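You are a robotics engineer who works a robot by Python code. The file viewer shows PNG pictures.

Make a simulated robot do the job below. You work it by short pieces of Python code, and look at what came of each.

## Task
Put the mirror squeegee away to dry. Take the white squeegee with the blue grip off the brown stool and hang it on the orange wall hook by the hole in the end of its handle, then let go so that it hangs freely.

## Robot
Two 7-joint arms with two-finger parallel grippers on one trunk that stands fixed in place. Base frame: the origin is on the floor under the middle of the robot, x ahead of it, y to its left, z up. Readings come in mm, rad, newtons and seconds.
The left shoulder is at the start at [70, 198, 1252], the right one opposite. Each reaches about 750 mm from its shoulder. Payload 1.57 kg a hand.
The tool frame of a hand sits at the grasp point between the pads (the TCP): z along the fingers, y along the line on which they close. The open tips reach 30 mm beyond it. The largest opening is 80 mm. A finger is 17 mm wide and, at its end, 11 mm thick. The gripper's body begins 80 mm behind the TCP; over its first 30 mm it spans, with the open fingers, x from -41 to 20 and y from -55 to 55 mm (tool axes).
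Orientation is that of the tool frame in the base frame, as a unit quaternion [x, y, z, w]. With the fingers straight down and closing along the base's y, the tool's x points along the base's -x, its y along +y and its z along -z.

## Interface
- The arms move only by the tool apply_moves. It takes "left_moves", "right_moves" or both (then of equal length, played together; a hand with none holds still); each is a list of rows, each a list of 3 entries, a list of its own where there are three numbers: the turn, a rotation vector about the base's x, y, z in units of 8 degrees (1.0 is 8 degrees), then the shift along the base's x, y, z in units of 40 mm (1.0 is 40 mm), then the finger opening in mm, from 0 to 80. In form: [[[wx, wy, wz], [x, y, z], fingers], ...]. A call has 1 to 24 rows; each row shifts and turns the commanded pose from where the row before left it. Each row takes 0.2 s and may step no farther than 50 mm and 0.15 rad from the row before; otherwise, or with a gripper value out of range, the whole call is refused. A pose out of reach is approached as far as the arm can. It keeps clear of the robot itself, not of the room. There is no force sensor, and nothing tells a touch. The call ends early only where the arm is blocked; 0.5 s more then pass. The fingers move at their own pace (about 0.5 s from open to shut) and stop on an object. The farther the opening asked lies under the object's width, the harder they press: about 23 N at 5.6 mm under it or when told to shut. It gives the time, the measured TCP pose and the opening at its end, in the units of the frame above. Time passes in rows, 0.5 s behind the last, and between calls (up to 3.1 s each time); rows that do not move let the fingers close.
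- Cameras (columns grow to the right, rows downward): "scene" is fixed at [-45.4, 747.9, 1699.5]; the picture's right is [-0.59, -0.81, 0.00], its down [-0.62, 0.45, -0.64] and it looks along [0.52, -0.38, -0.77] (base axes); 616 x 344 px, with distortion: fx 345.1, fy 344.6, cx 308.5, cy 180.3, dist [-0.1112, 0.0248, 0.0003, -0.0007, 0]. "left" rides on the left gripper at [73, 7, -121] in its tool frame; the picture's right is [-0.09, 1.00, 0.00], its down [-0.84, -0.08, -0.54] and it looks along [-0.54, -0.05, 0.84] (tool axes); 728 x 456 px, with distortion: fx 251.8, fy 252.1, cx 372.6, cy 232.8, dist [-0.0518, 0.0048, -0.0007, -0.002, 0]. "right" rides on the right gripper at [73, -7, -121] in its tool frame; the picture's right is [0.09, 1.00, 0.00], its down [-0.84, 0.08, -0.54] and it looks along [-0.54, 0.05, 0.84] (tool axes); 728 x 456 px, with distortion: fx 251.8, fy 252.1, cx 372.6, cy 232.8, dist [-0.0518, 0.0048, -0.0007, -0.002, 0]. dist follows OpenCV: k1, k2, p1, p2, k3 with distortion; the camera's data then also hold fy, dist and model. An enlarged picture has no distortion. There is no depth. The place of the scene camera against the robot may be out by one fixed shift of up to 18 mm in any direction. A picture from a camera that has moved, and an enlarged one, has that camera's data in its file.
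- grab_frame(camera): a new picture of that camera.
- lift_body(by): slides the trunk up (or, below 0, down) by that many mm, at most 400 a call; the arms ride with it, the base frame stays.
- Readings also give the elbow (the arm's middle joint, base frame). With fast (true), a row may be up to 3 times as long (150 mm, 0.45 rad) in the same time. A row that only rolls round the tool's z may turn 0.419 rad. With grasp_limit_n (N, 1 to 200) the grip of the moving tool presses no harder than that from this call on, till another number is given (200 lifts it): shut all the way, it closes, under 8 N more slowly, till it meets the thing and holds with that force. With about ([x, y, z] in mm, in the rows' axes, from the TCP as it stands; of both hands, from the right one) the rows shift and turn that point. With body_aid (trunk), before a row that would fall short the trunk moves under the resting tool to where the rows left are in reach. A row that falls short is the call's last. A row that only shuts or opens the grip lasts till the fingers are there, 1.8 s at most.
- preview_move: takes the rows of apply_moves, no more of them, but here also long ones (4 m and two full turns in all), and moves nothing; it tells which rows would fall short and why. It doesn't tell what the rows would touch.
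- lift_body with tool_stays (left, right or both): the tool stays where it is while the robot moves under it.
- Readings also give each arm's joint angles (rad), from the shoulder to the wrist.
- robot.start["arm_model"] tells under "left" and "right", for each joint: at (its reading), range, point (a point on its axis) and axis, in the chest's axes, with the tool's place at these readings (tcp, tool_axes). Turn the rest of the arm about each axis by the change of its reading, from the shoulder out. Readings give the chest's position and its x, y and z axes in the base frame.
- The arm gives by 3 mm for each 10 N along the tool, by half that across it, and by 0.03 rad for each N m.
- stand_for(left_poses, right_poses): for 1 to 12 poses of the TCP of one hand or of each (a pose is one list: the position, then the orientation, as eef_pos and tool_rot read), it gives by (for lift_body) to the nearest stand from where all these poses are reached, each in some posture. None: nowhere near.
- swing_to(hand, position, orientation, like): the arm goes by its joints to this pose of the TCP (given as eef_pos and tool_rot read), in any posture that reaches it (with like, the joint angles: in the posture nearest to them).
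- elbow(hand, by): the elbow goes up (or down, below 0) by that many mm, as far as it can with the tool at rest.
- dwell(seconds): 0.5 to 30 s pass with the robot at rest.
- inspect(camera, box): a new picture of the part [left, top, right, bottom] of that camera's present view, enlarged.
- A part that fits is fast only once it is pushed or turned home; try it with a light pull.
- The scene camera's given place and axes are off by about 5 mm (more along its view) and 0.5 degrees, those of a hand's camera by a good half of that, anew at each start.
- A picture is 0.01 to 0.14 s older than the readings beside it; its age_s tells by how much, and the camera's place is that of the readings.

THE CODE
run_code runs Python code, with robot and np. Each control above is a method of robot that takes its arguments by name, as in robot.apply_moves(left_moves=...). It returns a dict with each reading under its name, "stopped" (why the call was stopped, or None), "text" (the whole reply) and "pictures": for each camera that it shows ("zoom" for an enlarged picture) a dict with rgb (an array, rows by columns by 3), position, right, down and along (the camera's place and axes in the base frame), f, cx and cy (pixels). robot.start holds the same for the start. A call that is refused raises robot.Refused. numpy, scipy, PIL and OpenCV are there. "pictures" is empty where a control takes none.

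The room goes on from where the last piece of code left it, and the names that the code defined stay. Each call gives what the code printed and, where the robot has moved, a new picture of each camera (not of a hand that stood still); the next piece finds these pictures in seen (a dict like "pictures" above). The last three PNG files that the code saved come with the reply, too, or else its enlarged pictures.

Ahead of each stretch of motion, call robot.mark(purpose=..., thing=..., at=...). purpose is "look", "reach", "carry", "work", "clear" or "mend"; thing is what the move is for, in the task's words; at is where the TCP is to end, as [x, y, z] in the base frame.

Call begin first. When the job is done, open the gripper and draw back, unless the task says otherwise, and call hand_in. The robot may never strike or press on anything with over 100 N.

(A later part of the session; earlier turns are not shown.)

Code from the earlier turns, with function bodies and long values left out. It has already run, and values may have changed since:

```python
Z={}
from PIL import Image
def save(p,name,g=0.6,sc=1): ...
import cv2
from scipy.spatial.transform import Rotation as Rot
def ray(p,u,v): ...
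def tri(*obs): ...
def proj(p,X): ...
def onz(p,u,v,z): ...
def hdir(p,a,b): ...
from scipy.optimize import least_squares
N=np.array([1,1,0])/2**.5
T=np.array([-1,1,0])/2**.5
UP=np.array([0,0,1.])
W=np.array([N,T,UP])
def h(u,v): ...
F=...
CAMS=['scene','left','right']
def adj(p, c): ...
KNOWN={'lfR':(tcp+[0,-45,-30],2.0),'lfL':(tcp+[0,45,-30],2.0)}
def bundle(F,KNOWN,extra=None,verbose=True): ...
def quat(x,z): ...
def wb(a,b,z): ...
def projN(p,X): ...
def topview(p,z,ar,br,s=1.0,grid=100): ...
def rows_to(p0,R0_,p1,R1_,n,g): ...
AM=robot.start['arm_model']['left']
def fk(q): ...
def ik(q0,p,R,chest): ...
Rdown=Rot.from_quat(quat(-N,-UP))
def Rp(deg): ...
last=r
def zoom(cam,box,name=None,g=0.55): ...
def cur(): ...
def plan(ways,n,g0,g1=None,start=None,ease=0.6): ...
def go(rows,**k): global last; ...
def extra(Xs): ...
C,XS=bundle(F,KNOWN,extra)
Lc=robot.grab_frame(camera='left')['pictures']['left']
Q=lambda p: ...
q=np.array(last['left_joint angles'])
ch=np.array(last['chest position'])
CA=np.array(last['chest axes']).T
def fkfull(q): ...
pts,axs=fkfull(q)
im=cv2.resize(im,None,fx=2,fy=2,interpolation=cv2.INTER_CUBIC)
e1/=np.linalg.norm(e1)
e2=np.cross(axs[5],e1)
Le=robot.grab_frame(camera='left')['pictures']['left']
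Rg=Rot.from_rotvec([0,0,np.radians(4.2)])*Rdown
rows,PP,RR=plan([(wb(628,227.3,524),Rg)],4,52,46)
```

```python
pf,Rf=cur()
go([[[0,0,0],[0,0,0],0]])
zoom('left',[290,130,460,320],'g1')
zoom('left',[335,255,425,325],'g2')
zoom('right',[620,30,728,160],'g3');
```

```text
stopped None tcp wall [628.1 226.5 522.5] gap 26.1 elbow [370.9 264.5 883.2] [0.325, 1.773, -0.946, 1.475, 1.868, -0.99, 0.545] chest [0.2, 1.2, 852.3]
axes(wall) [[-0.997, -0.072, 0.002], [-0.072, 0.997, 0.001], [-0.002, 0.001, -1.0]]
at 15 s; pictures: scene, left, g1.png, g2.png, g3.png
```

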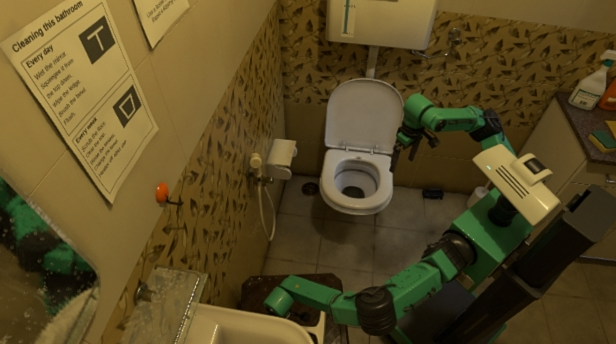

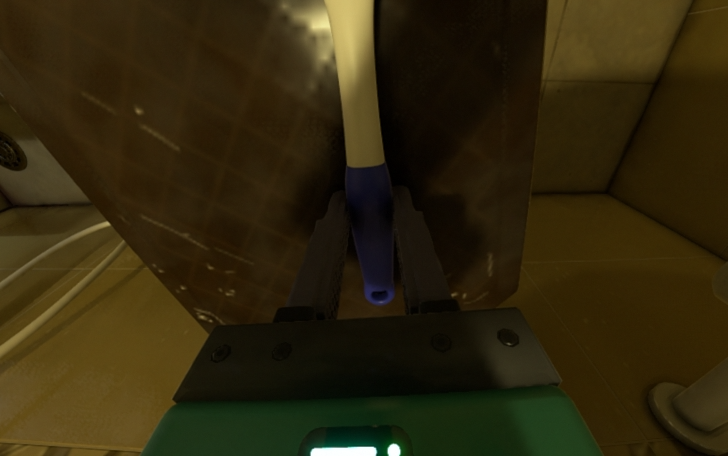

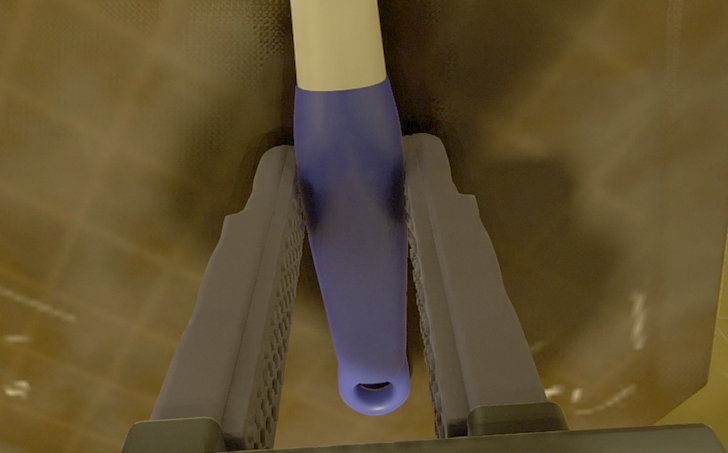

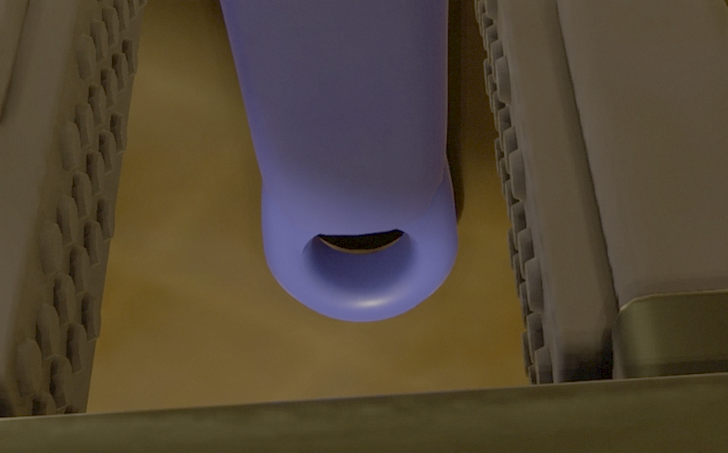

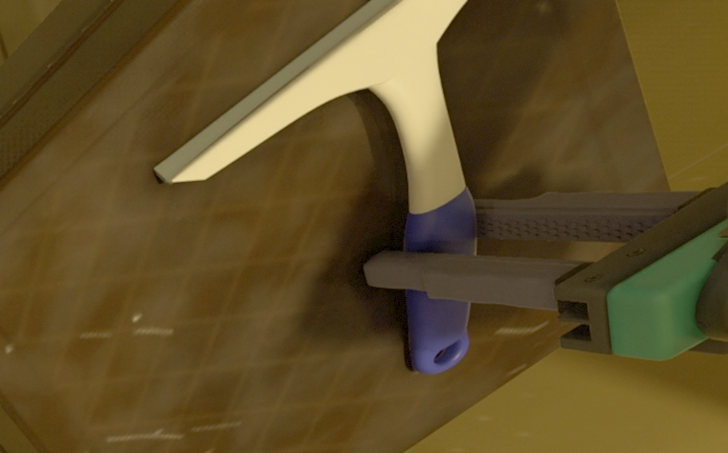

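```python
Lg=seen['left'];Lg['cam']='left'
pg,Rgr=cur()
def camtool(p,pt,Rt):
    q=Q(p);o=dict(q)
    o['position']=Rt.inv().apply(q['position']-pt)
    for k in('right','down','along'): o[k]=Rt.inv().apply(q[k])
    return o
LT=camtool(Lg,pg,Rgr)
im=((Lg['rgb']/255.)**.55*255).astype(np.uint8).copy()
cands=[(wb(650,125,820),35),(wb(680,120,920),55),(wb(700,120,960),65),(wb(735,130,1020),72),(wb(750,140,1045),75),(wb(765,165,1050),75),(wb(760,191,1050),75)]
for i,(p,th) in enumerate(cands):
    for k,col in(('htip',(255,0,0)),('hknob',(255,160,0))):
        u=proj(LT,Rp(th).inv().apply(XS[k]-p));cv2.circle(im,tuple(int(a) for a in u),2,col,-1)
        if k=='htip': cv2.putText(im,str(i),(int(u[0])+3,int(u[1])),0,.4,(255,255,255))
Image.fromarray(im).resize((1456,912)).save('ov.png')
print(LT['position'])
```

```text
[  70.     7.4 -122.7]
at 15 s; pictures: ov.png
```

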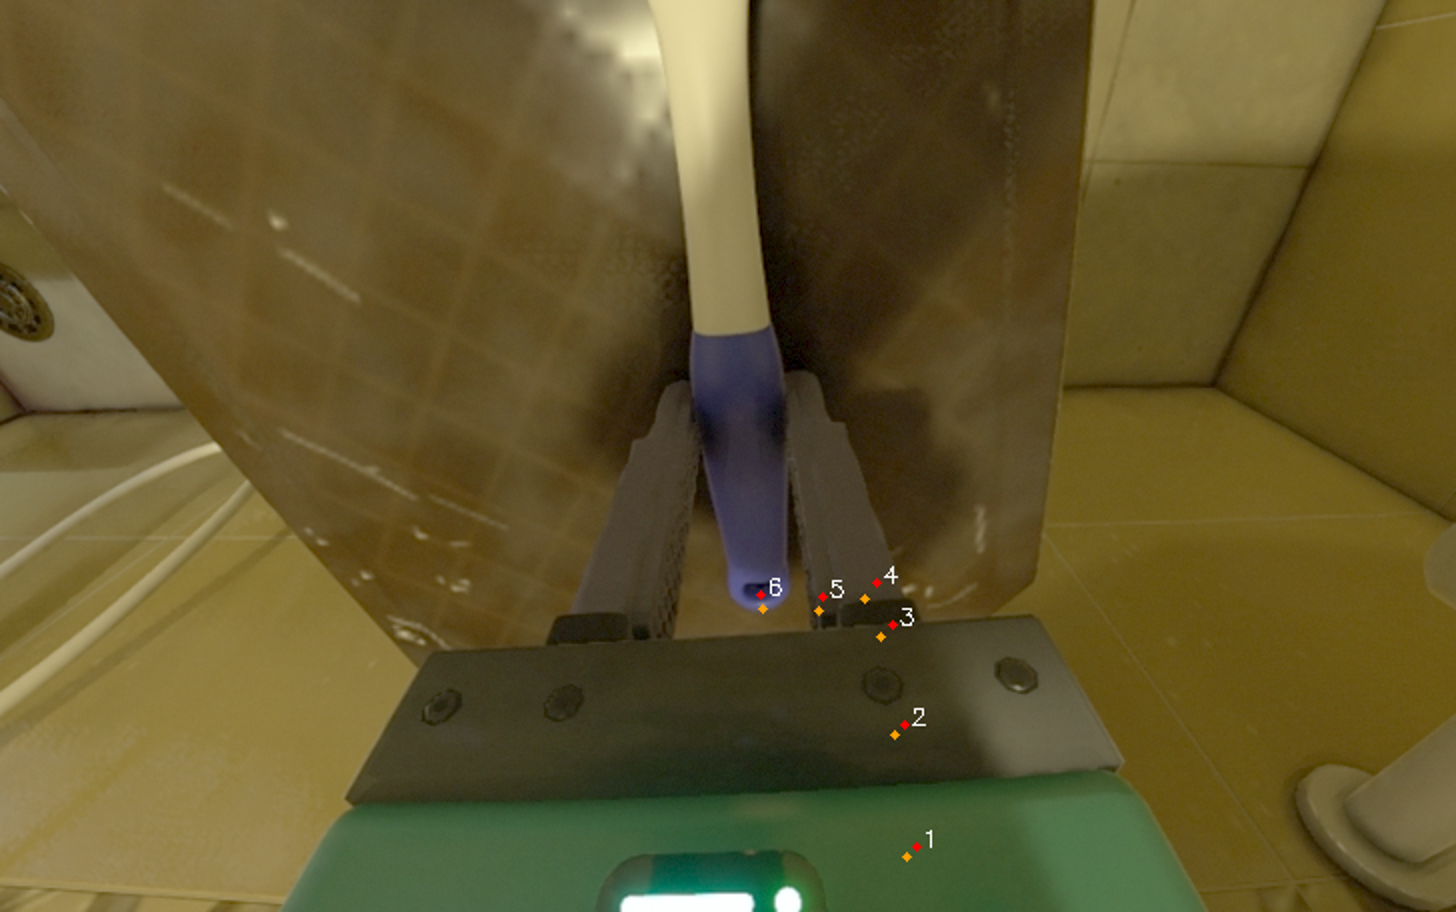

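```python
for p,th in [(wb(715,105,1015),80),(wb(720,100,1025),78),(wb(715,100,1025),80)]:
    print(proj(LT,Rp(th).inv().apply(XS['htip']-p)),proj(LT,Rp(th).inv().apply(XS['hknob']-p)))
ways=[(wb(628,218,550),Rgr),(wb(632,165,620),Rp(2)),(wb(650,118,790),Rp(28)),(wb(715,100,1025),Rp(80))]
rows,PP,RR=plan(ways,22,0,0,ease=0.7)
for p,R in zip(PP,RR):
    print(W@p,'wrist',W@(p+R.apply([0,0,-210])),'bladeL',W@(p+R.apply([115,100,25])),'end',W@(p+R.apply([-95,0,25])))
pv=robot.preview_move(left_moves=rows);print(pv['text'])
```

```text
[461.6 285.1] [454.1 289.9]
[469.4 283.9] [460.9 290. ]
[466.8 276.8] [458.6 282.5]
max step 33.399285215411815 6.123496253336337
[628.1 226.5 522.5] wrist [628.5 226.3 732.5] bladeL [506.2 318.  497.8] end [722.8 233.4 497.3]
[628.  223.5 534.2] wrist [628.4 223.4 744.2] bladeL [506.1 315.  509.5] end [722.7 230.4 509. ]
[628.  218.  550.1] wrist [628.4 217.8 760.1] bladeL [506.  309.4 525.4] end [722.7 224.8 524.9]
[628.4 206.9 568.1] wrist [628.1 206.7 778.1] bladeL [507.5 299.6 543.1] end [723.2 212.7 543.2]
[629.5 189.3 588. ] wrist [627.3 189.1 798. ] bladeL [511.6 285.5 561.8] end [724.7 192.4 564. ]
[631.3 170.5 610.1] wrist [625.6 170.5 820.1] bladeL [516.6 270.1 582. ] end [726.9 170.9 587.7]
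[633.2 158.3 636. ] wrist [622.1 158.4 845.7] bladeL [519.7 258.3 604.9] end [729.4 158.3 616. ]
[635.5 147.6 664.7] wrist [613.3 147.7 873.6] bladeL [523.8 247.6 627.7] end [732.6 147.6 649.9]
[638.4 137.7 695.6] wrist [599.7 137.8 902. ] bladeL [530.  237.7 649.8] end [736.4 137.7 688.6]
[641.8 129.3 727.8] wrist [583.  129.3 929.3] bladeL [538.4 229.2 671.5] end [740.  129.3 730.4]
[645.8 122.5 760.1] wrist [565.7 122.5 954.2] bladeL [549.  222.5 693.1] end [743.1 122.5 773.2]
[650.2 117.8 791.6] wrist [550.7 117.8 976.5] bladeL [560.8 217.8 715.1] end [745.7 117.8 814.6]
[655.4 114.2 822. ] wrist [538.2 114.2 996.3] bladeL [574.  214.2 737.1] end [748.2 114.2 854.3]
[661.4 111.  851.7] wrist [ 527.3  111.  1013.3] bladeL [588.9 211.  759. ] end [750.4 111.  893.1]
[667.9 108.1 880.1] wrist [ 518.2  108.1 1027.4] bladeL [605.1 208.1 780.6] end [752.4 108.1 930.3]
[674.9 105.6 906.9] wrist [ 511.3  105.6 1038.5] bladeL [622.3 205.6 801.7] end [753.9 105.7 965.3]
[682.1 103.7 931.8] wrist [ 506.5  103.7 1047. ] bladeL [639.9 203.7 821.9] end [755.1 103.7 997.6]
[689.2 102.2 954.5] wrist [ 503.7  102.2 1053. ] bladeL [657.3 202.2 841.2] end [ 755.8  102.2 1026.6]
[695.9 101.2 974.6] wrist [ 502.8  101.1 1057. ] bladeL [673.8 201.2 859. ] end [ 756.2  101.2 1052.2]
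[702.2 100.5 992. ] wrist [ 503.3  100.5 1059.4] bladeL [688.9 200.5 875. ] end [ 756.4  100.5 1073.9]
[ 707.6  100.2 1006.3] wrist [ 504.8  100.2 1060.7] bladeL [701.9 200.2 888.7] end [ 756.3  100.2 1091.6]
[ 711.9  100.  1017.4] wrist [ 506.6  100.  1061.3] bladeL [712.3 200.  899.7] end [ 756.2  100.  1105.1]
[ 715.  100. 1025.] wrist [ 508.2  100.  1061.5] bladeL [719.7 200.  907.4] end [ 756.1  100.  1114.2]
every row is in reach
at 15 s; pictures: scene
```

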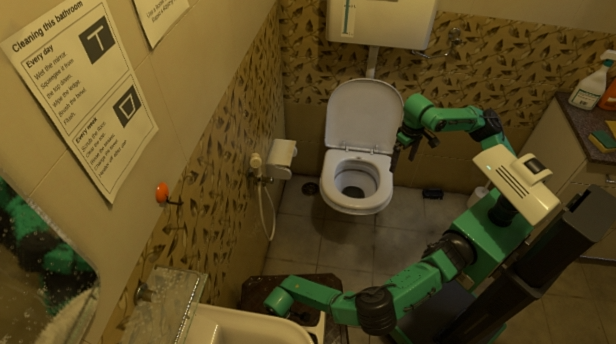

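```python
robot.mark(purpose='carry',thing='white squeegee with the blue grip',at=wb(808,191,1042).round(0).tolist())
go(rows)
ph,Rh=cur()
zoom('left',[335,255,425,325],'h1')
zoom('left',[420,245,510,315],'h2')
zoom('scene',[140,140,260,240],'h3');
```

```text
stopped None tcp wall [ 715.7  100.6 1026. ] gap 26.1 elbow [286.3 281.9 977.5] [0.641, 2.231, -0.469, 1.962, 0.841, -0.852, 1.368] chest [1.5, 1.0, 851.0]
axes(wall) [[-0.168, -0.0, -0.986], [0.002, 1.0, -0.001], [0.986, -0.002, -0.168]]
at 19 s; pictures: scene, left, h1.png, h2.png, h3.png
```

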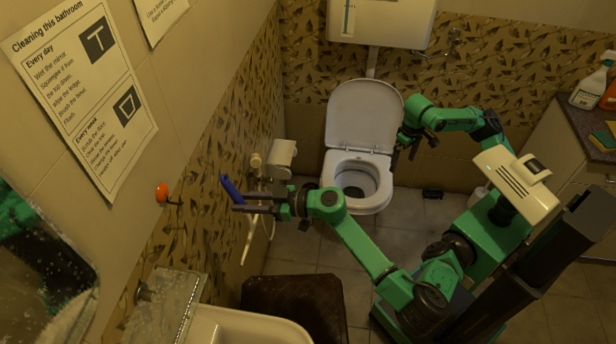

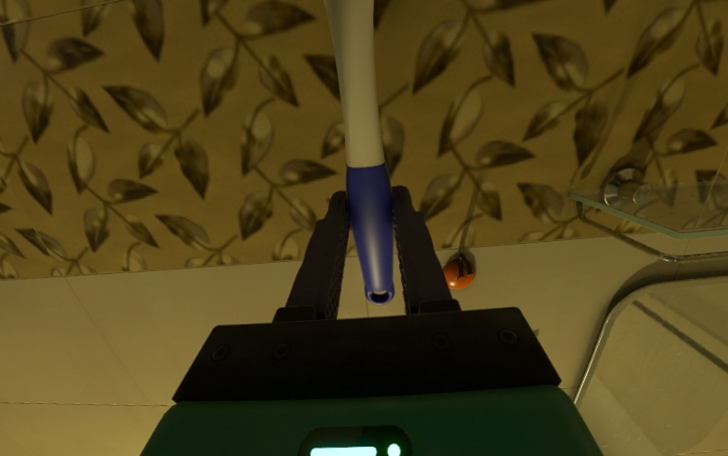

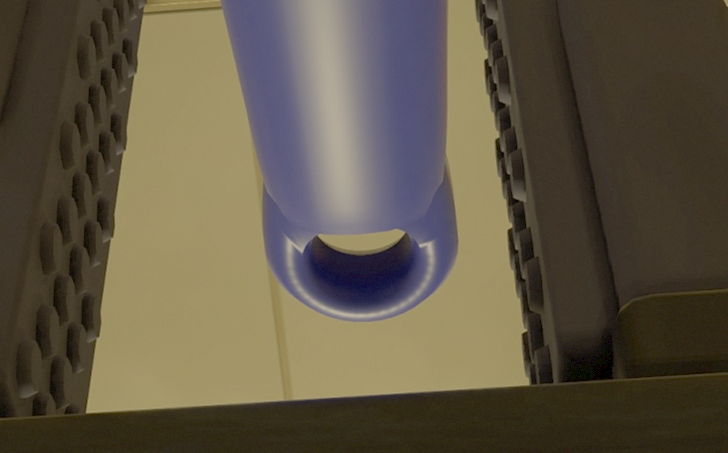

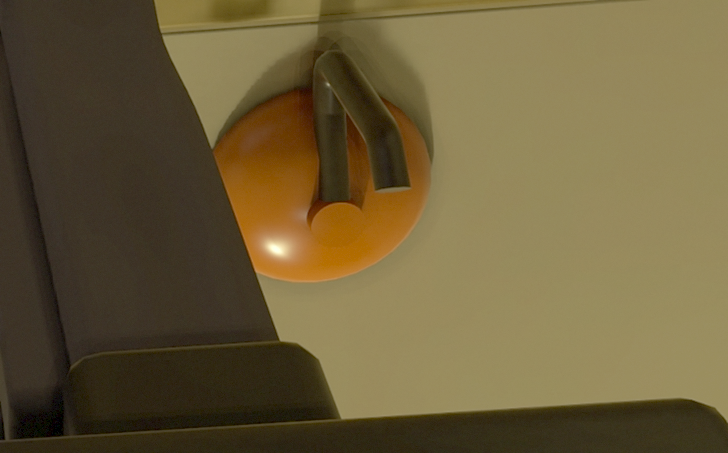

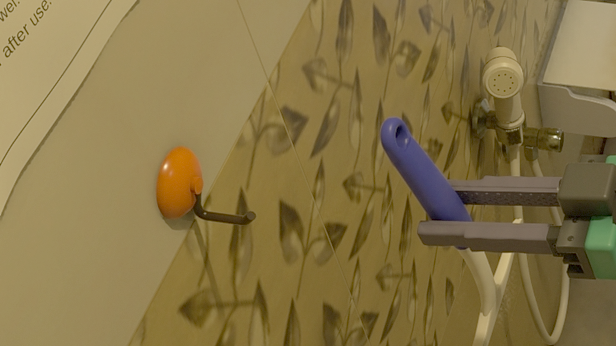

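```python
zoom('scene',[208,165,248,195],'h4')
zoom('scene',[150,178,194,212],'h5')
zoom('scene',[222,182,292,222],'h6');
print(Z['h4']['f'],Z['h5']['f'],Z['h6']['f'],Z['h1']['f'],Z['h2']['f'])
for k in ('htip','hknob','hbend','hbend2'): print(k,proj(Q(Z['h2']),XS[k]),proj(Q(Z['h5']),XS[k]))
```

```text
3942.8 3431.3 2959.4 1609.3 1586.0
htip [371.2 190. ] [419.8 248.5]
hknob [318.3 226.5] [264.4 160.5]
hbend [310.8  65.2] [270.6 242.6]
hbend2 [358.4 131.6] [396.  263.4]
at 19 s; pictures: h4.png, h5.png, h6.png
```

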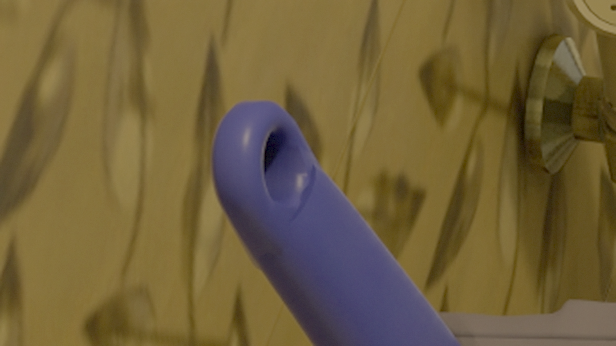

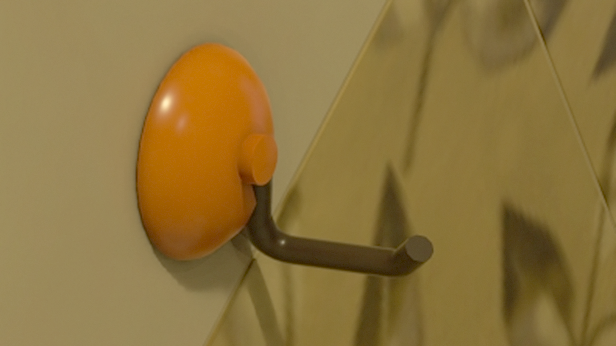

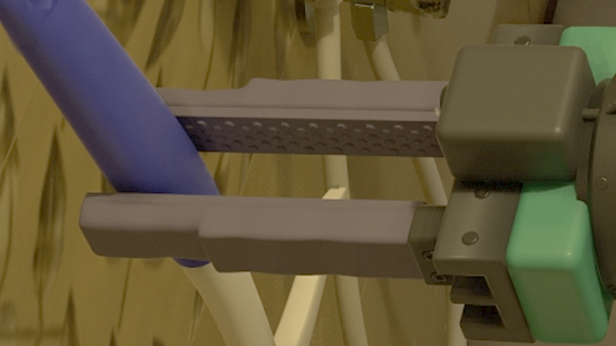

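```python
def bluemask(p):
    a=p['rgb'].astype(float);a=cv2.GaussianBlur(a,(0,0),0.8)
    return (a[...,2]-0.5*(a[...,0]+a[...,1]))/(a.sum(-1)+20)
def contour(p,center,rad,thr=None):
    m=bluemask(p);
    thr=-0.03 if thr is None else thr
    cs,_=cv2.findContours((m>thr).astype(np.uint8),cv2.RETR_LIST,cv2.CHAIN_APPROX_NONE)
    P=np.vstack([c[:,0] for c in cs if len(c)>40]).astype(float)
    return P[np.linalg.norm(P-center,axis=1)<rad]
CT={'h1':contour(Z['h1'],(362,330),165),'h4':contour(Z['h4'],(235,115),75),'g3':contour(Z['g3'],(441,375),42),
'ql2':contour(Z['ql2'],(462,348),52),'b2':contour(Z['b2'],(370,350),195),'a3':contour(Z['a3'],(335,400),65),'a1':contour(Z['a1'],(516,415),30),'qs':contour(Z['qs'],(110,185),21)}
tiles=[]
for k,P in CT.items():
    im=((Z[k]['rgb']/255.)**.55*255).astype(np.uint8).copy()
    c=P.mean(0);R=int(np.abs(P-c).max()*1.5)
    im=cv2.getRectSubPix(im,(2*R+1,2*R+1),tuple(c));s=400/(2*R+1);im=cv2.resize(im,(400,400),interpolation=cv2.INTER_CUBIC)
    for u in P: cv2.circle(im,tuple(((u-c+R+.5)*s-.5).round().astype(int).tolist()),1,(255,0,0),-1)
    tiles.append(im)
Image.fromarray(np.vstack([np.hstack(tiles[:4]),np.hstack(tiles[4:])])).save('ov.png')
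```

```text
at 19 s; pictures: ov.png
```

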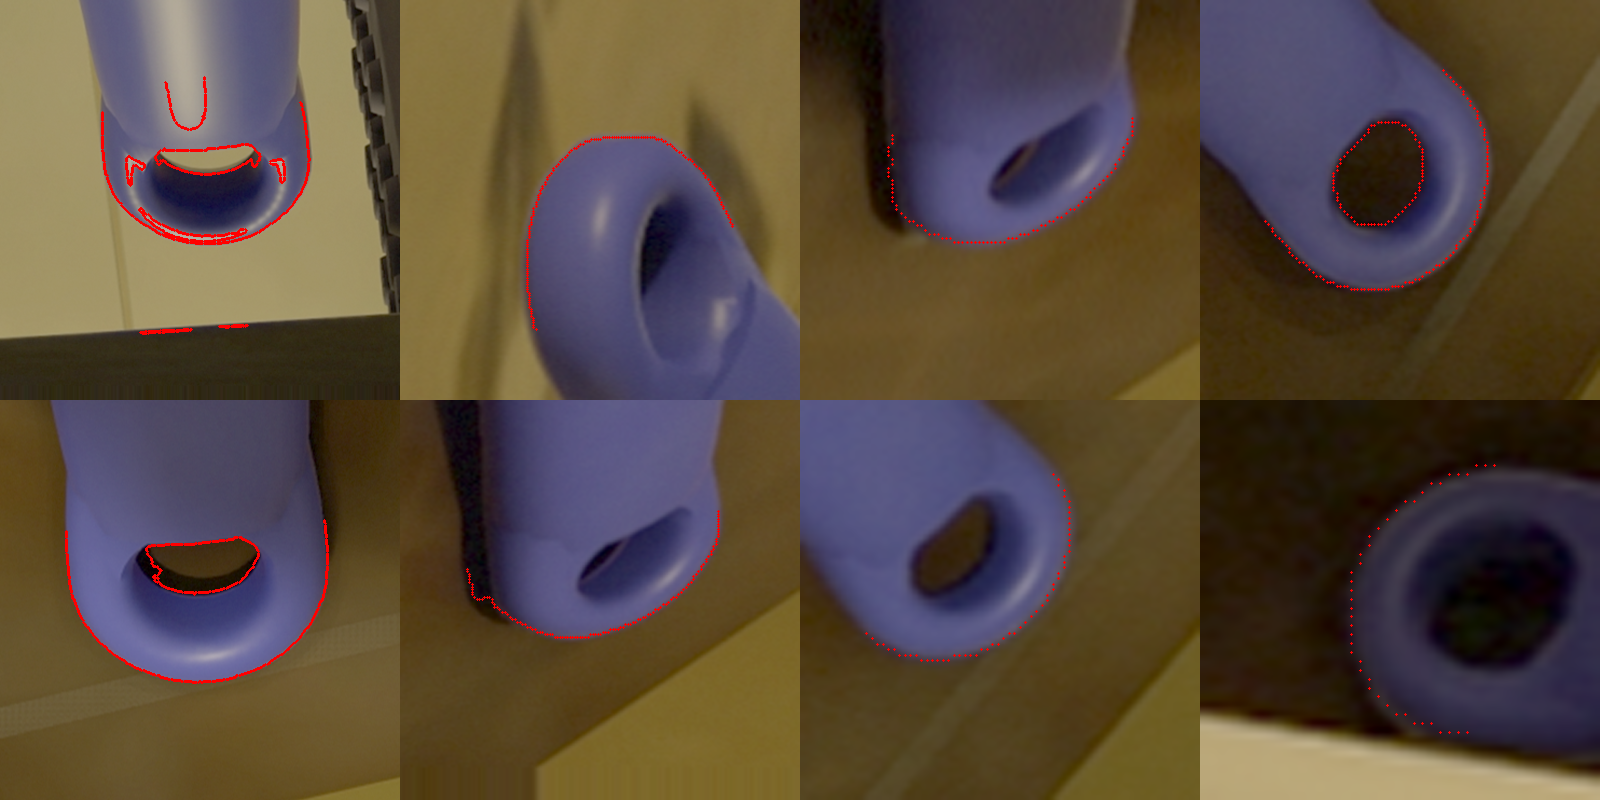

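```python
def sel(P,f): return P[[bool(f(*u)) for u in P]]
OUT={}
# outer + inner silhouettes
mh=bluemask(Z['h1'])
OUT['h1']=np.array([(263,215),(264,245),(270,268),(283,288),(303,305),(330,317),(360,321.5),(392,318),(420,304),(442,283),(454,260),(458,235),(457,210),(330,246),(345,253),(362,255),(380,252),(396,243)],float)
OUT['h4']=CT['h4'][::4]
OUT['g3']=sel(CT['g3'],lambda u,v:u>418)[::3]
c=np.array([446,326]);OUT['ql2']=sel(CT['ql2'],lambda u,v:np.hypot(u-c[0],v-c[1])>24 or (u-c[0])+(v-c[1])>-8)[::4]
OUT['b2']=np.vstack([sel(CT['b2'],lambda u,v:np.hypot(u-367,v-235)>85 and v>215)[::10],[(322,245),(340,257),(367,262),(395,257),(415,244)]])
OUT['a3']=sel(CT['a3'],lambda u,v:u>300)[::4]
OUT['a1']=sel(CT['a1'],lambda u,v:np.hypot(u-505,v-401)>13)[::2]
Hin=np.array([-82.,0,24.5])
def viewpose(k):
    if k in('h1','h4'): return ph+Rh.apply(Hin),Rh
    if k=='g3': return pg+Rgr.apply(Hin),Rgr
    return XS['hole']-[0,0,5],Rdown
def silh(k,off,shape):
    Rm,rr,ra,tilt,ex=shape
    q=Q(Z[k]);Hc,Rv=viewpose(k);Rv=Rv*Rot.from_rotvec([0,tilt,0])
    Hc=Hc+off[0]*q['right']+off[1]*q['down']
    P=OUT[k];D=((P[:,0]-q['cx'])/q['f'])[:,None]*q['right']+((P[:,1]-q['cy'])/q['f'])[:,None]*q['down']+q['along']
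    D/=np.linalg.norm(D,axis=1)[:,None]
    o=Rv.inv().apply(q['position']-Hc);D=Rv.inv().apply(D)
    t=(-D@o)[:,None]+np.linspace(-18,18,361)
    X=o+t[...,None]*D[:,None,:]
    g=(np.abs((np.hypot(X[...,0],X[...,1])-Rm)/rr)**ex+np.abs(X[...,2]/ra)**ex)**(1/ex)-1
    return g.min(1)*np.sqrt(rr*ra),Hc
ks=list(OUT)
def rs(x): return np.concatenate([silh(k,x[5+2*i:7+2*i],x[:5])[0] for i,k in enumerate(ks)])
x0=np.r_[9,3.2,5.5,0,2.3,np.zeros(2*len(ks))]
# coarse start per view
for i,k in enumerate(ks):
    best=min(((np.abs(silh(k,(a,b),x0[:5])[0]).mean(),a,b) for a in np.arange(-6,6.1,1) for b in np.arange(-6,6.1,1)))
    x0[5+2*i:7+2*i]=best[1:]
s=least_squares(rs,x0,loss='soft_l1',f_scale=.2)
print(s.x[:5].round(2).tolist(),np.degrees(s.x[3]),np.sqrt(np.mean(s.fun**2)))
SH=s.x[:5];HC={}
for i,k in enumerate(ks):
    r_,Hc=silh(k,s.x[5+2*i:7+2*i],SH);HC[k]=proj(Q(Z[k]),Hc);print(k,s.x[5+2*i:7+2*i],HC[k],round(np.sqrt(np.mean(r_**2)),2))
```

```text
[9.23, 3.16, 3.06, 0.02, 21.71] 1.1294361395095531 0.2121414071516891
h1 [-0.6  0.2] [361.1 237.2] 0.22
h4 [-0.4 -3.2] [258.2 164.8] 0.23
g3 [-0.  -0.7] [441.  352.1] 0.18
ql2 [0.1 1.5] [444.8 328.4] 0.29
b2 [0.1 0.1] [366.8 230.5] 0.15
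a3 [1.  0.9] [332.2 366.4] 0.19
a1 [1.5 1.6] [502.9 400.4] 0.15
at 19 s; pictures: none, as the robot has not moved
```

```python
xs=s.x.copy()
FIT={}
for ex in (2,2.5,3,4):
    def rs2(x): return np.concatenate([silh(k,x[4+2*i:6+2*i],np.r_[x[:4],ex])[0] for i,k in enumerate(ks)])
    s2=least_squares(rs2,np.r_[9.2,3.1,5,0,xs[5:]],loss='soft_l1',f_scale=.2,diff_step=None,x_scale=np.r_[1,1,1,.1,np.ones(2*len(ks))])
    FIT[ex]=s2.x
    print(ex,s2.x[:4].round(2).tolist(),np.sqrt(np.mean(s2.fun**2)).round(3),s2.x[4:])
ex=2.5;x=FIT[ex];SH=np.r_[x[:4],ex]
tiles=[]
for i,k in enumerate(ks):
    r_,Hc=silh(k,x[4+2*i:6+2*i],SH);HC[k]=proj(Q(Z[k]),Hc)
    Rv=viewpose(k)[1]*Rot.from_rotvec([0,SH[3],0])
    im=((Z[k]['rgb']/255.)**.55*255).astype(np.uint8).copy()
    c=HC[k];R=int(20*Z[k]['f']/((Hc-Z[k]['position'])@Z[k]['along']))
    im=cv2.getRectSubPix(im,(2*R+1,2*R+1),tuple(c));sc=400/(2*R+1);im=cv2.resize(im,(400,400),interpolation=cv2.INTER_CUBIC)
    for rad,zz,col in((SH[0],-SH[2],(255,0,0)),(SH[0]+SH[1],0,(0,255,0)),(SH[0]-SH[1],0,(255,255,0))):
        for t in np.linspace(0,6.283,50):
            u=proj(Q(Z[k]),Hc+Rv.apply([rad*np.cos(t),rad*np.sin(t),zz]))
            cv2.circle(im,tuple(((u-c+R+.5)*sc-.5).round().astype(int).tolist()),1,col,-1)
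    for u in OUT[k]: cv2.circle(im,tuple(((u-c+R+.5)*sc-.5).round().astype(int).tolist()),1,(255,255,255),-1)
    tiles.append(im)
tiles.append(tiles[0]*0)
Image.fromarray(np.vstack([np.hstack(tiles[:4]),np.hstack(tiles[4:])])).save('ov.png')
```

```text
2 [9.01, 3.6, 4.94, -0.03] 0.261 [-0.6  0.  -0.4 -3.3 -0.4 -0.7  0.3  1.6  0.2  0.1  0.6  1.   1.8  1.7]
2.5 [9.05, 3.49, 4.5, -0.01] 0.245 [-0.6  0.1 -0.4 -3.3 -0.3 -0.7  0.3  1.6  0.1  0.1  0.8  1.   1.8  1.7]
3 [9.09, 3.42, 4.23, 0.0] 0.236 [-0.6  0.1 -0.4 -3.2 -0.2 -0.7  0.3  1.6  0.1  0.1  0.9  1.   1.7  1.7]
4 [9.13, 3.34, 3.87, 0.01] 0.227 [-0.6  0.2 -0.4 -3.2 -0.1 -0.7  0.2  1.6  0.1  0.1  0.9  1.   1.7  1.7]
at 19 s; pictures: ov.png
```

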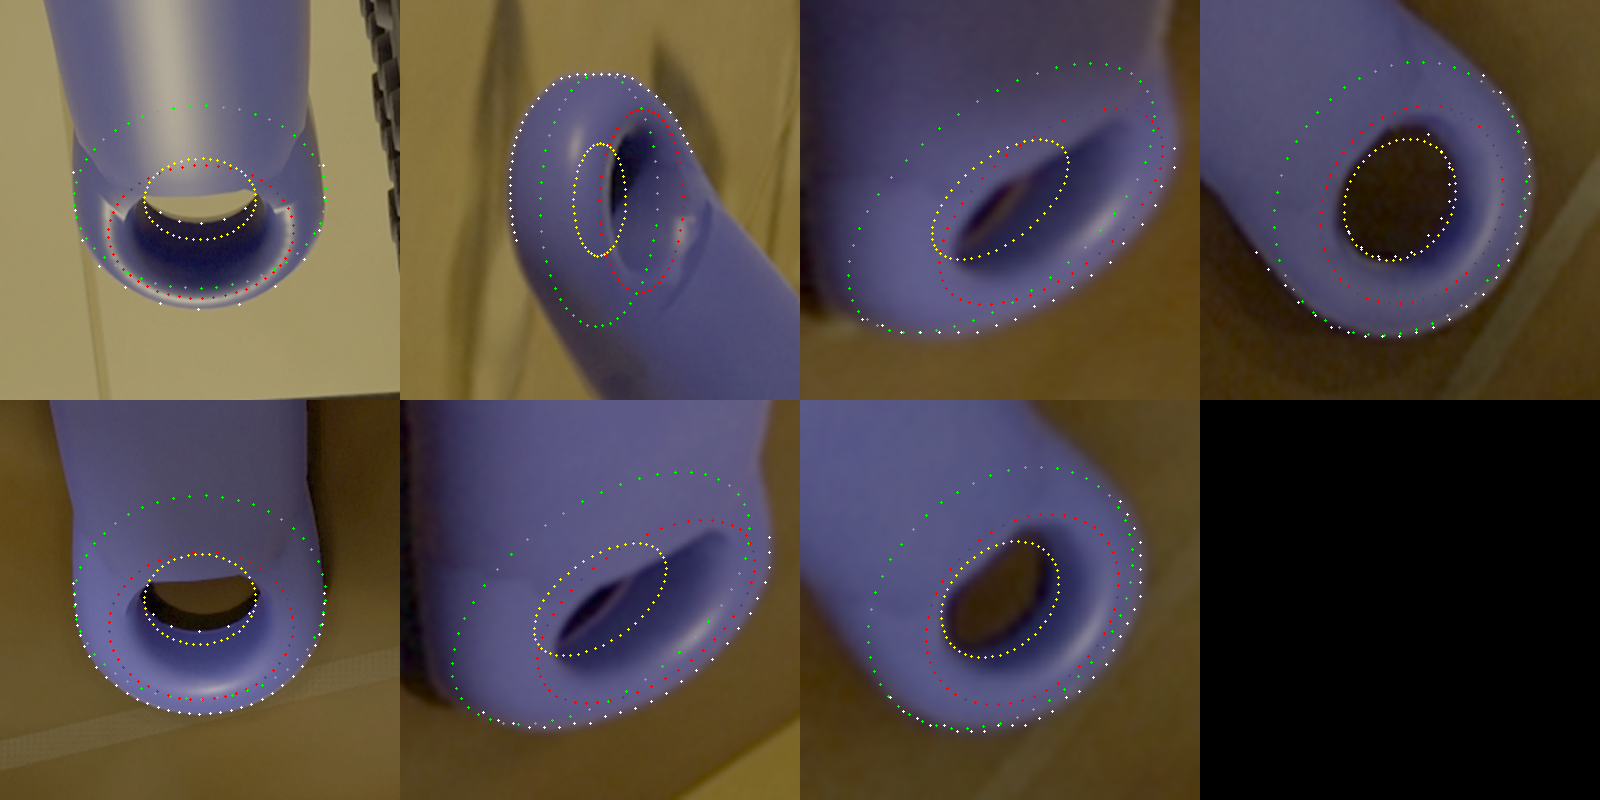

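```python
F['htip']+=[(Z['h2'],393,188),(Z['h5'],419,248)]
F['hknob']+=[(Z['h2'],337,224)]
F['hbend2']+=[(Z['h2'],381,130)]
F['hbend']+=[(Z['h2'],330,68)]
F['hc_h']=[(Z['h1'],*HC['h1']),(Z['h4'],*HC['h4'])]
F['hc_g']=[(Z['g2'],*HC['h1']),(Z['g3'],*HC['g3'])]
F['hole']=[(Z[k],*HC[k]) for k in('ql2','b2','a3','a1')]
def gkey(p): return (p['cam'],)+tuple(np.round(np.array(p['position'])/3).astype(int))
def bundle2(F,KNOWN,inhand,extra=None,show=()):
    names=list(F)
    groups=[]
    def gi(p):
        if p['cam']=='scene': return None
        for i,g in enumerate(groups):
            if np.linalg.norm(g-p['position'])<1.5: return i
        groups.append(np.array(p['position']));return len(groups)-1
    G={id(o[0]):gi(o[0]) for k in names for o in F[k]}
    ng=len(groups)
    X0=[KNOWN[k][0] if k in KNOWN else (inhand[k][0]+inhand[k][1].apply(Hin) if k in inhand else tri(*F[k])[0]) for k in names]
    x0=np.r_[np.zeros(18),np.ravel(X0),np.zeros(6*ng),Hin]
    o=18+3*len(names);sc=np.array([1,1,1,.01,.01,.01])
    def cam(x,p):
        c=x[6*CAMS.index(p['cam']):][:6]*sc
        if G[id(p)] is not None: c=c+x[o+6*G[id(p)]:][:6]*sc
        return adj(p,c)
    def res(x):
        r=[x[:3]/10,x[3:6]/.6]
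        for i in(1,2): r+=[x[6*i:6*i+3]/2.0,x[6*i+3:6*i+6]/.35]
        r.append((x[o:o+6*ng].reshape(-1,6)/[.8,.8,.8,.2,.2,.2]).ravel())
        Xs={k:x[18+3*i:21+3*i] for i,k in enumerate(names)};cache={}
        for k in names:
            X=Xs[k]
            if k in KNOWN: r.append((X-KNOWN[k][0])/KNOWN[k][1])
            for p,u,v in F[k]:
                if id(p) not in cache: cache[id(p)]=cam(x,p)
                q=cache[id(p)];d=np.linalg.norm(X-q['position'])
                s=np.hypot(1.5,(0.6 if 'bend' in k or k in('bw',) else 0.2)*p['f']/d)
                r.append((proj(q,X)-[u,v])/s)
            if k in inhand:
                # same place relative to the left camera of that picture
                p=inhand[k][2];q=cache[id(p)] if id(p) in cache else cam(x,p);q0=adj(p,x[6:12]*sc)
                B=np.array([q['right'],q['down'],q['along']]);B0=np.array([q0['right'],q0['down'],q0['along']])
                Xn=q0['position']+B0.T@np.linalg.solve(B@B.T,B@(X-q['position']))
                r.append((inhand[k][1].inv().apply(Xn-inhand[k][0])-x[-3:])/.3)
        r.append((x[-3:]-Hin)/[3,3,1.5])
        if extra: r.append(extra(Xs))
        return np.concatenate(r)
    s=least_squares(res,x0,loss='soft_l1',f_scale=2,max_nfev=30)
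    cov=np.linalg.inv(s.jac.T@s.jac);x=s.x
    Cc={c:x[6*i:6*i+6]*sc for i,c in enumerate(CAMS)}
    Xs={k:x[18+3*i:21+3*i] for i,k in enumerate(names)}
    print('cost',s.cost,'Hin',x[-3:],np.sqrt(np.diag(cov))[-3:])
    for c in Cc: print(c,Cc[c][:3],np.degrees(Cc[c][3:]).round(2).tolist())
    for k in show:
        print(k,'wall',W@Xs[k],[np.round(np.linalg.norm(proj(cam(x,p),Xs[k])-[u,v]),1).item() for p,u,v in F[k]])
    def relsd(a,b):
        J=np.zeros((3,len(x)));i,j=names.index(a),names.index(b);J[:,18+3*i:21+3*i]=W;J[:,18+3*j:21+3*j]=-W
        return np.sqrt(np.diag(J@cov@J.T))
    return Cc,Xs,x[-3:],relsd
INH={'hc_h':(ph,Rh,Z['h1']),'hc_g':(pg,Rgr,Z['g2'])}
C,XS,Hin2,relsd=bundle2(F,KNOWN,INH,extra,show=('htip','hbend2','hbend','hknob','hc_h','hc_g','hole','scr2','shelf1'))
print('tip-hole',W@(XS['htip']-XS['hc_h']),relsd('htip','hc_h'),'hole by reading',W@(ph+Rh.apply(Hin2)))
```

```text
cost 23.474867460176235 Hin [-81.3  -0.4  26.2] [1.1 0.7 0.8]
scene [7.9 5.4 3.3] [-0.02, 0.15, -0.25]
left [ 0.5  3.  -0.3] [0.19, 0.03, 0.01]
right [ 0.1 -0.   0.7] [-0.05, 0.22, 0.06]
htip wall [ 808.6  193.4 1127.7] [0.4, 0.2, 0.6, 0.6]
hbend2 wall [ 815.7  193.3 1120.7] [1.2, 0.4, 1.3]
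hbend wall [ 842.   193.3 1122.7] [3.4, 1.3, 2.1]
hknob wall [ 834.   193.5 1151.8] [0.4, 0.6, 0.7]
hc_h wall [ 755.2   99.1 1102.3] [1.8, 0.6]
hc_g wall [708.7 232.3 495.9] [2.3, 0.6]
hole wall [746.1 177.5 495.8] [0.9, 1.1, 0.7, 0.8]
scr2 wall [722.2 298.4 487.4] [0.8, 1.2, 0.8, 0.4, 0.5]
shelf1 wall [ 729.   307.5 1060.1] [0.3, 0.5]
tip-hole [53.4 94.3 25.3] [0.5 0.6 0.5] hole by reading [ 755.2  100.1 1101.7]
at 19 s; pictures: none, as the robot has not moved
```

```python
def sideview(p,b,ar,zr,s=10,grid=5,g=.5):
    q=Q(p)
    a=np.arange(ar[0],ar[1],1/s);z=np.arange(zr[1],zr[0],-1/s)
    ZZ,A=np.meshgrid(z,a,indexing='ij')
    X=A[...,None]*N+b*T+ZZ[...,None]*UP
    u,v=projN(q,X)
    im=cv2.remap(p['rgb'],u.astype(np.float32),v.astype(np.float32),cv2.INTER_CUBIC)
    im=((im/255.)**g*255).astype(np.uint8).copy();ov=im.copy()
    for gg in range(0,1500,grid):
        if zr[0]<gg<zr[1]:
            y=int((zr[1]-gg)*s);cv2.line(ov,(0,y),(im.shape[1],y),(0,255,255),1);cv2.putText(ov,str(gg),(2,y-2),0,.4,(255,255,255))
        if ar[0]<gg<ar[1]:
            x=int((gg-ar[0])*s);cv2.line(ov,(x,0),(x,im.shape[0]),(0,255,255),1);cv2.putText(ov,str(gg),(x+2,10),0,.4,(255,255,255))
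    return cv2.addWeighted(im,.4,ov,.6,0)
Image.fromarray(np.hstack([sideview(Z[k],193.4,(798,855),(1102,1162),s=9) for k in('h5','hl2','h2')])).save('top.png')
```

```text
at 19 s; pictures: top.png
```

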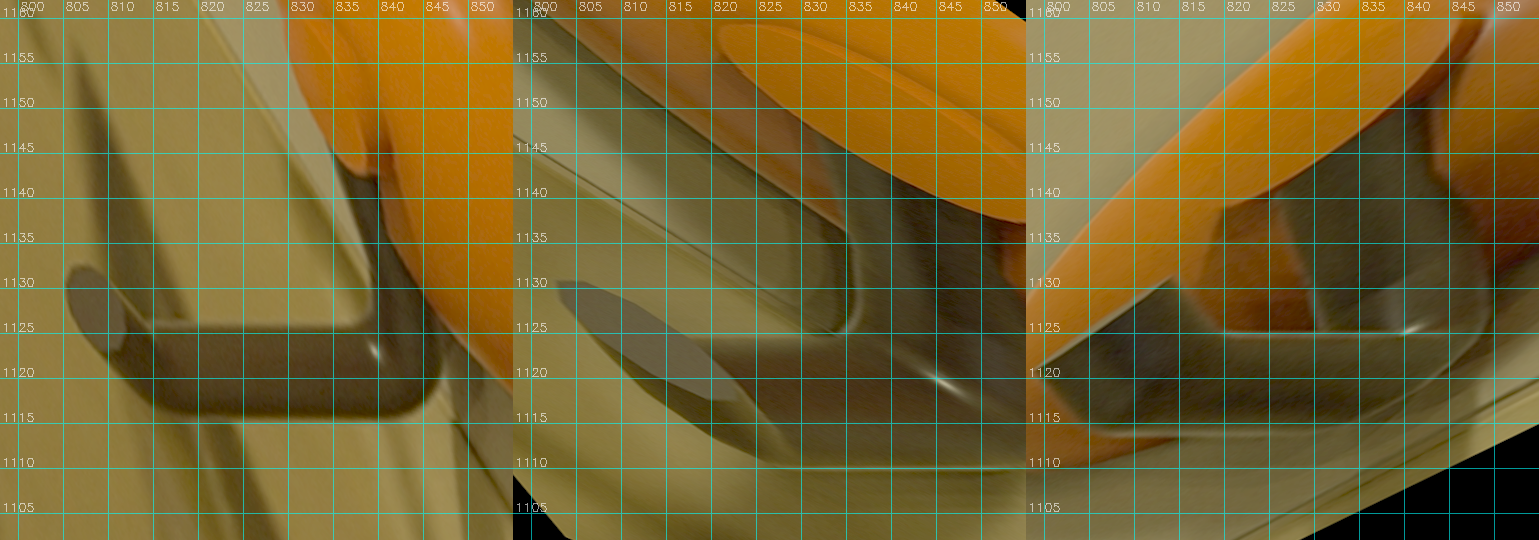

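```python
from scipy.spatial import cKDTree
tip=np.array([808.6,1127.7]);bend=np.array([815.6,1120.8]);root=np.array([841.,1120.8])
def pegpts():
    pts=[]
    for A,B in((tip,bend),(bend,root)):
        d=(B-A)/np.linalg.norm(B-A);n=np.array([-d[1],d[0]])
        for t in np.linspace(0,1,30):
            for sg in(-1,1): pts.append(A+(B-A)*t+sg*2.75*n)
    for t in np.linspace(-1,1,9): pts.append(tip+t*2.75*np.array([.707,.707]))
    return np.array(pts)
PEG=pegpts()
t_=np.linspace(0,2*np.pi,120);se=lambda c:np.sign(c)*np.abs(c)**(2/3)
RING=np.vstack([np.c_[4.4*se(np.cos(t_)),sg*9.1+3.35*se(np.sin(t_))] for sg in(-1,1)])
tr=cKDTree(RING)
def clear(h,phi):
    ax=np.array([np.cos(phi),-np.sin(phi)]);up=np.array([np.sin(phi),np.cos(phi)])
    L=np.c_[(PEG-h)@ax,(PEG-h)@up]
    d=tr.query(L)[0];ins=(np.abs(L[:,0]/4.4)**3+np.abs((np.abs(L[:,1])-9.1)/3.35)**3)<1
    return np.where(ins,-d,d).min()
for deg in(0,10,20,25,30,40):
    o=[]
    for a in(802,805,808,810,812,814,816,818,820,824):
        zc=1120.8+max(0,815.6-a)*.8
        zs=np.arange(zc-4,zc+4,.2);c=[clear(np.array([a,z]),np.radians(deg)) for z in zs];i=int(np.argmax(c));o.append(f'{a}:{zs[i]:.1f}/{c[i]:.1f}')
    print(deg,' '.join(o))
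```

```text
0 802:1127.7/4.0 805:1125.7/3.2 808:1125.3/1.5 810:1124.7/0.6 812:1124.1/0.2 814:1123.5/0.2 816:1122.8/1.0 818:1122.0/1.8 820:1121.2/2.6 824:1120.8/3.0
10 802:1127.7/5.2 805:1127.3/3.4 808:1126.3/2.0 810:1125.3/1.3 812:1124.3/0.9 814:1123.1/1.1 816:1122.0/1.7 818:1121.0/2.4 820:1120.8/2.7 824:1120.8/2.7
20 802:1129.1/5.2 805:1128.5/3.6 808:1127.1/2.5 810:1125.9/1.9 812:1124.3/1.6 814:1122.9/1.9 816:1121.4/2.3 818:1121.0/2.2 820:1120.8/2.0 824:1120.8/2.0
25 802:1129.9/5.2 805:1129.1/3.6 808:1127.5/2.6 810:1126.1/2.2 812:1124.3/2.0 814:1122.7/2.2 816:1121.6/2.3 818:1121.2/1.9 820:1120.8/1.6 824:1120.8/1.6
30 802:1130.9/5.3 805:1129.5/3.6 808:1127.7/2.8 810:1126.3/2.4 812:1124.3/2.3 814:1122.5/2.5 816:1121.8/2.0 818:1121.4/1.5 820:1121.0/1.1 824:1120.8/1.1
40 802:1135.5/6.3 805:1130.7/3.7 808:1128.1/2.9 810:1126.3/2.9 812:1124.3/2.9 814:1123.3/2.3 816:1122.4/1.5 818:1121.6/0.8 820:1121.2/0.3 824:1120.8/-0.1
at 19 s; pictures: none, as the robot has not moved
```

```python
Hin=Hin2.copy()
OFF=XS['hc_h']-(ph+Rh.apply(Hin))
print(W@OFF)
def hp(a,b,z,phi):
    R=Rp(90-phi);return wb(a,b,z)-OFF-R.apply(Hin),R
ways=[hp(778,165,1130,23),hp(797,193.4,1134.3,30)]
rows,PP,RR=plan(ways,9,0,0,ease=1.0)
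for p,R in zip(PP,RR): print(W@p,'hole',W@(p+R.apply(Hin)))
print(robot.preview_move(left_moves=rows)['text'])
go(rows)
pi_,Ri=cur();print('hole',W@(pi_+Ri.apply(Hin)+OFF))
zoom('left',[335,255,425,325],'i1')
zoom('scene',[150,170,206,212],'i2');
```

```text
[ 0.  -1.   0.6]
max step 17.90251405737051 3.363420207692105
[ 715.7  100.6 1026. ] hole [ 755.2  100.1 1101.7]
[ 715.8  104.  1028.4] hole [ 756.   103.6 1103.7]
[ 716.   113.2 1034.6] hole [ 758.4  112.8 1108.7]
[ 716.8  126.3 1043. ] hole [ 762.5  125.9 1115.1]
[ 718.4  141.5 1051.9] hole [ 767.9  141.1 1121.5]
[ 720.6  157.2 1060.3] hole [ 774.1  156.8 1126.9]
[ 723.4  171.8 1067.3] hole [ 780.6  171.4 1130.6]
[ 728.1  183.7 1072.3] hole [ 788.4  183.3 1132.7]
[ 732.1  191.8 1075.3] hole [ 794.6  191.4 1133.5]
[ 733.7  194.8 1076.4] hole [ 797.   194.4 1133.7]
every row is in reach
stopped None tcp wall [ 733.6  194.9 1076. ] gap 26.1 elbow [ 306.7  241.5 1014.8] [0.305, 2.288, -0.035, 1.253, 1.709, -1.101, 0.485] chest [1.5, 1.1, 851.0]
axes(wall) [[-0.502, 0.003, -0.865], [0.003, 1.0, 0.002], [0.865, -0.002, -0.502]]
hole [ 797.   193.2 1133.8]
at 22 s; pictures: scene, left, i1.png, i2.png
```

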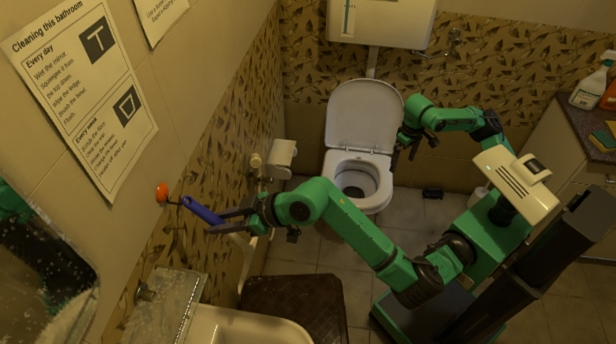

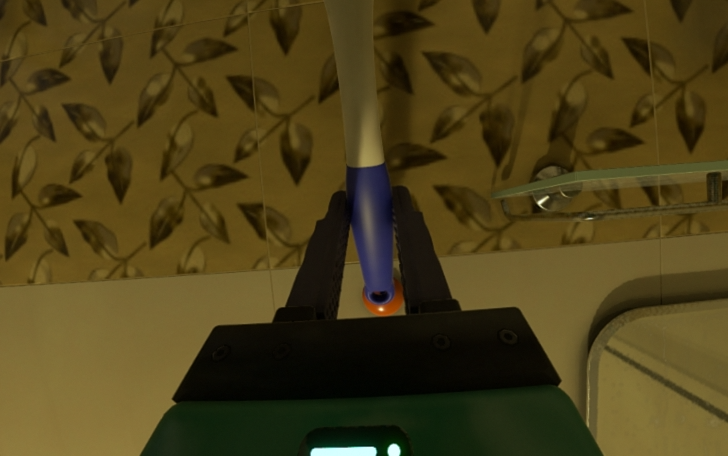

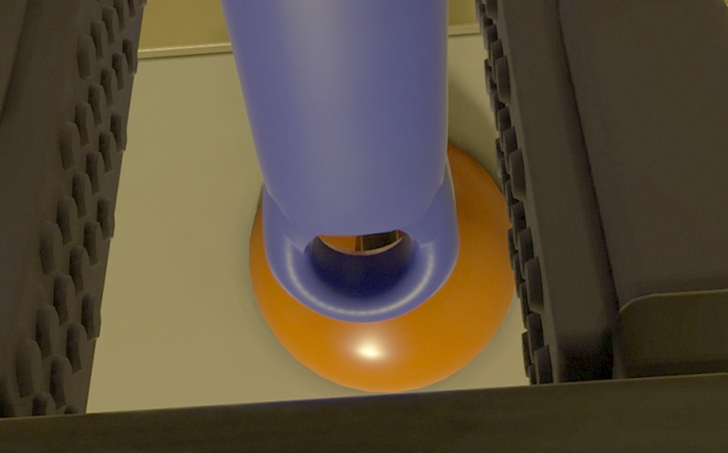

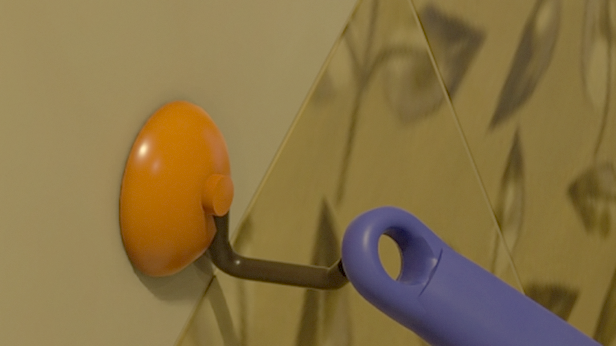

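```python
def ona(p,u,v,a):
    o,d=ray(Q(p),u,v);return W@(o+d*(a-o@N)/(d@N))
def onb(p,u,v,b):
    o,d=ray(Q(p),u,v);return W@(o+d*(b-o@T)/(d@T))
print('shank',ona(Z['i1'],379,243,840.5),'disc',ona(Z['i1'],384,257,848))
print('hole',ona(Z['i1'],*HC['h1'],797))
def ringfit(k,center,rad,pose,keep=None):
    global viewpose
    P=contour(Z[k],center,rad)
    if keep: P=sel(P,keep)
    OUT[k]=P[::3]
    old=viewpose;viewpose=lambda kk:pose
    best=min(((np.abs(silh(k,(a,b),SH)[0]).mean(),a,b) for a in np.arange(-5,5.1,1) for b in np.arange(-5,5.1,1)))
    s=least_squares(lambda x:silh(k,x,SH)[0],best[1:],loss='soft_l1',f_scale=.2)
    r_,Hc=silh(k,s.x,SH);viewpose=old
    print(k,'off',s.x,'rms',np.sqrt(np.mean(r_**2)).round(2),len(r_))
    return proj(Q(Z[k]),Hc)
u=ringfit('i2',(365,225),52,(pi_+Ri.apply(Hin)+OFF,Ri),keep=lambda u,v:np.hypot(u-388,v-255)>30);print(u)
for b in(191,192,193,194,195): print(onb(Z['i2'],*u,b))
im=((Z['i2']['rgb']/255.)**.55*255).astype(np.uint8).copy()
for X in (wb(808.6,193.4,1127.7),wb(815.6,193.4,1120.8),wb(841,193.4,1120.8),XS['hknob']):
    cv2.circle(im,tuple(proj(Q(Z['i2']),X).round().astype(int).tolist()),2,(255,0,0),-1)
cv2.circle(im,tuple(u.round().astype(int).tolist()),2,(0,255,0),-1)
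for p_ in OUT['i2']: cv2.circle(im,tuple(p_.astype(int).tolist()),1,(255,255,255),-1)
Image.fromarray(im).resize((1232,692)).save('ov.png')
```

```text
shank [ 840.5  192.5 1146.9] disc [ 848.   192.9 1151.4]
hole [ 797.   191.7 1133.5]
i2 off [ 0.9 -0.3] rms 0.12 39
[389.4 257. ]
[ 797.6  191.  1131.1]
[ 796.8  192.  1132.7]
[ 796.   193.  1134.2]
[ 795.1  194.  1135.7]
[ 794.3  195.  1137.2]
at 22 s; pictures: ov.png
```

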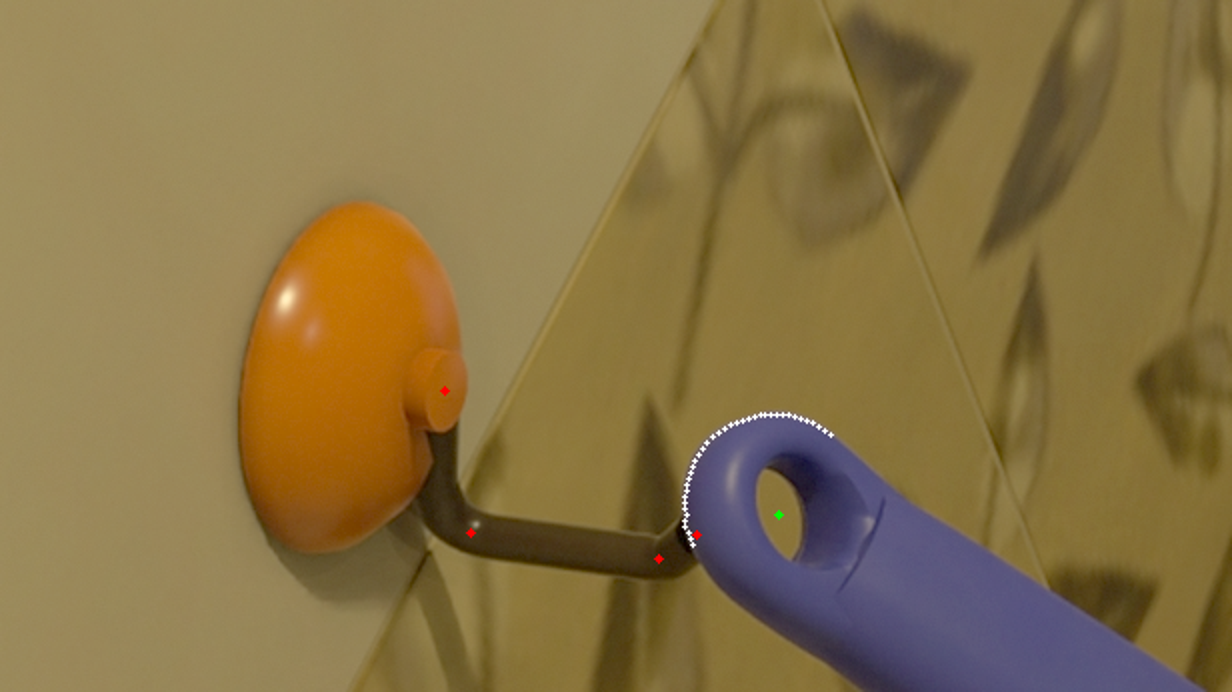

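```python
OFF=wb(796.5,192.4,1133.3)-(pi_+Ri.apply(Hin));print(W@OFF)
ways=[hp(803,193.4,1130.6,30),hp(809.5,193.4,1126.6,30)]
rows,PP,RR=plan(ways,5,0,0,ease=.7)
go(rows)
pj,Rj=cur();print('hole',W@(pj+Rj.apply(Hin)+OFF))
zoom('left',[335,255,425,325],'j1')
zoom('scene',[150,170,206,212],'j2');
```

```text
[-0.5 -1.8  0.1]
max step 3.939741426858261 0.11469059761410284
stopped None tcp wall [ 745.2  195.2 1070.1] gap 26.1 elbow [ 313.   237.2 1009.3] [0.253, 2.274, -0.021, 1.213, 1.702, -1.079, 0.483] chest [1.4, 1.1, 851.0]
axes(wall) [[-0.501, -0.002, -0.865], [-0.006, 1.0, 0.001], [0.865, 0.006, -0.501]]
hole [ 808.1  193.4 1127.4]
at 24 s; pictures: scene, left, j1.png, j2.png
```

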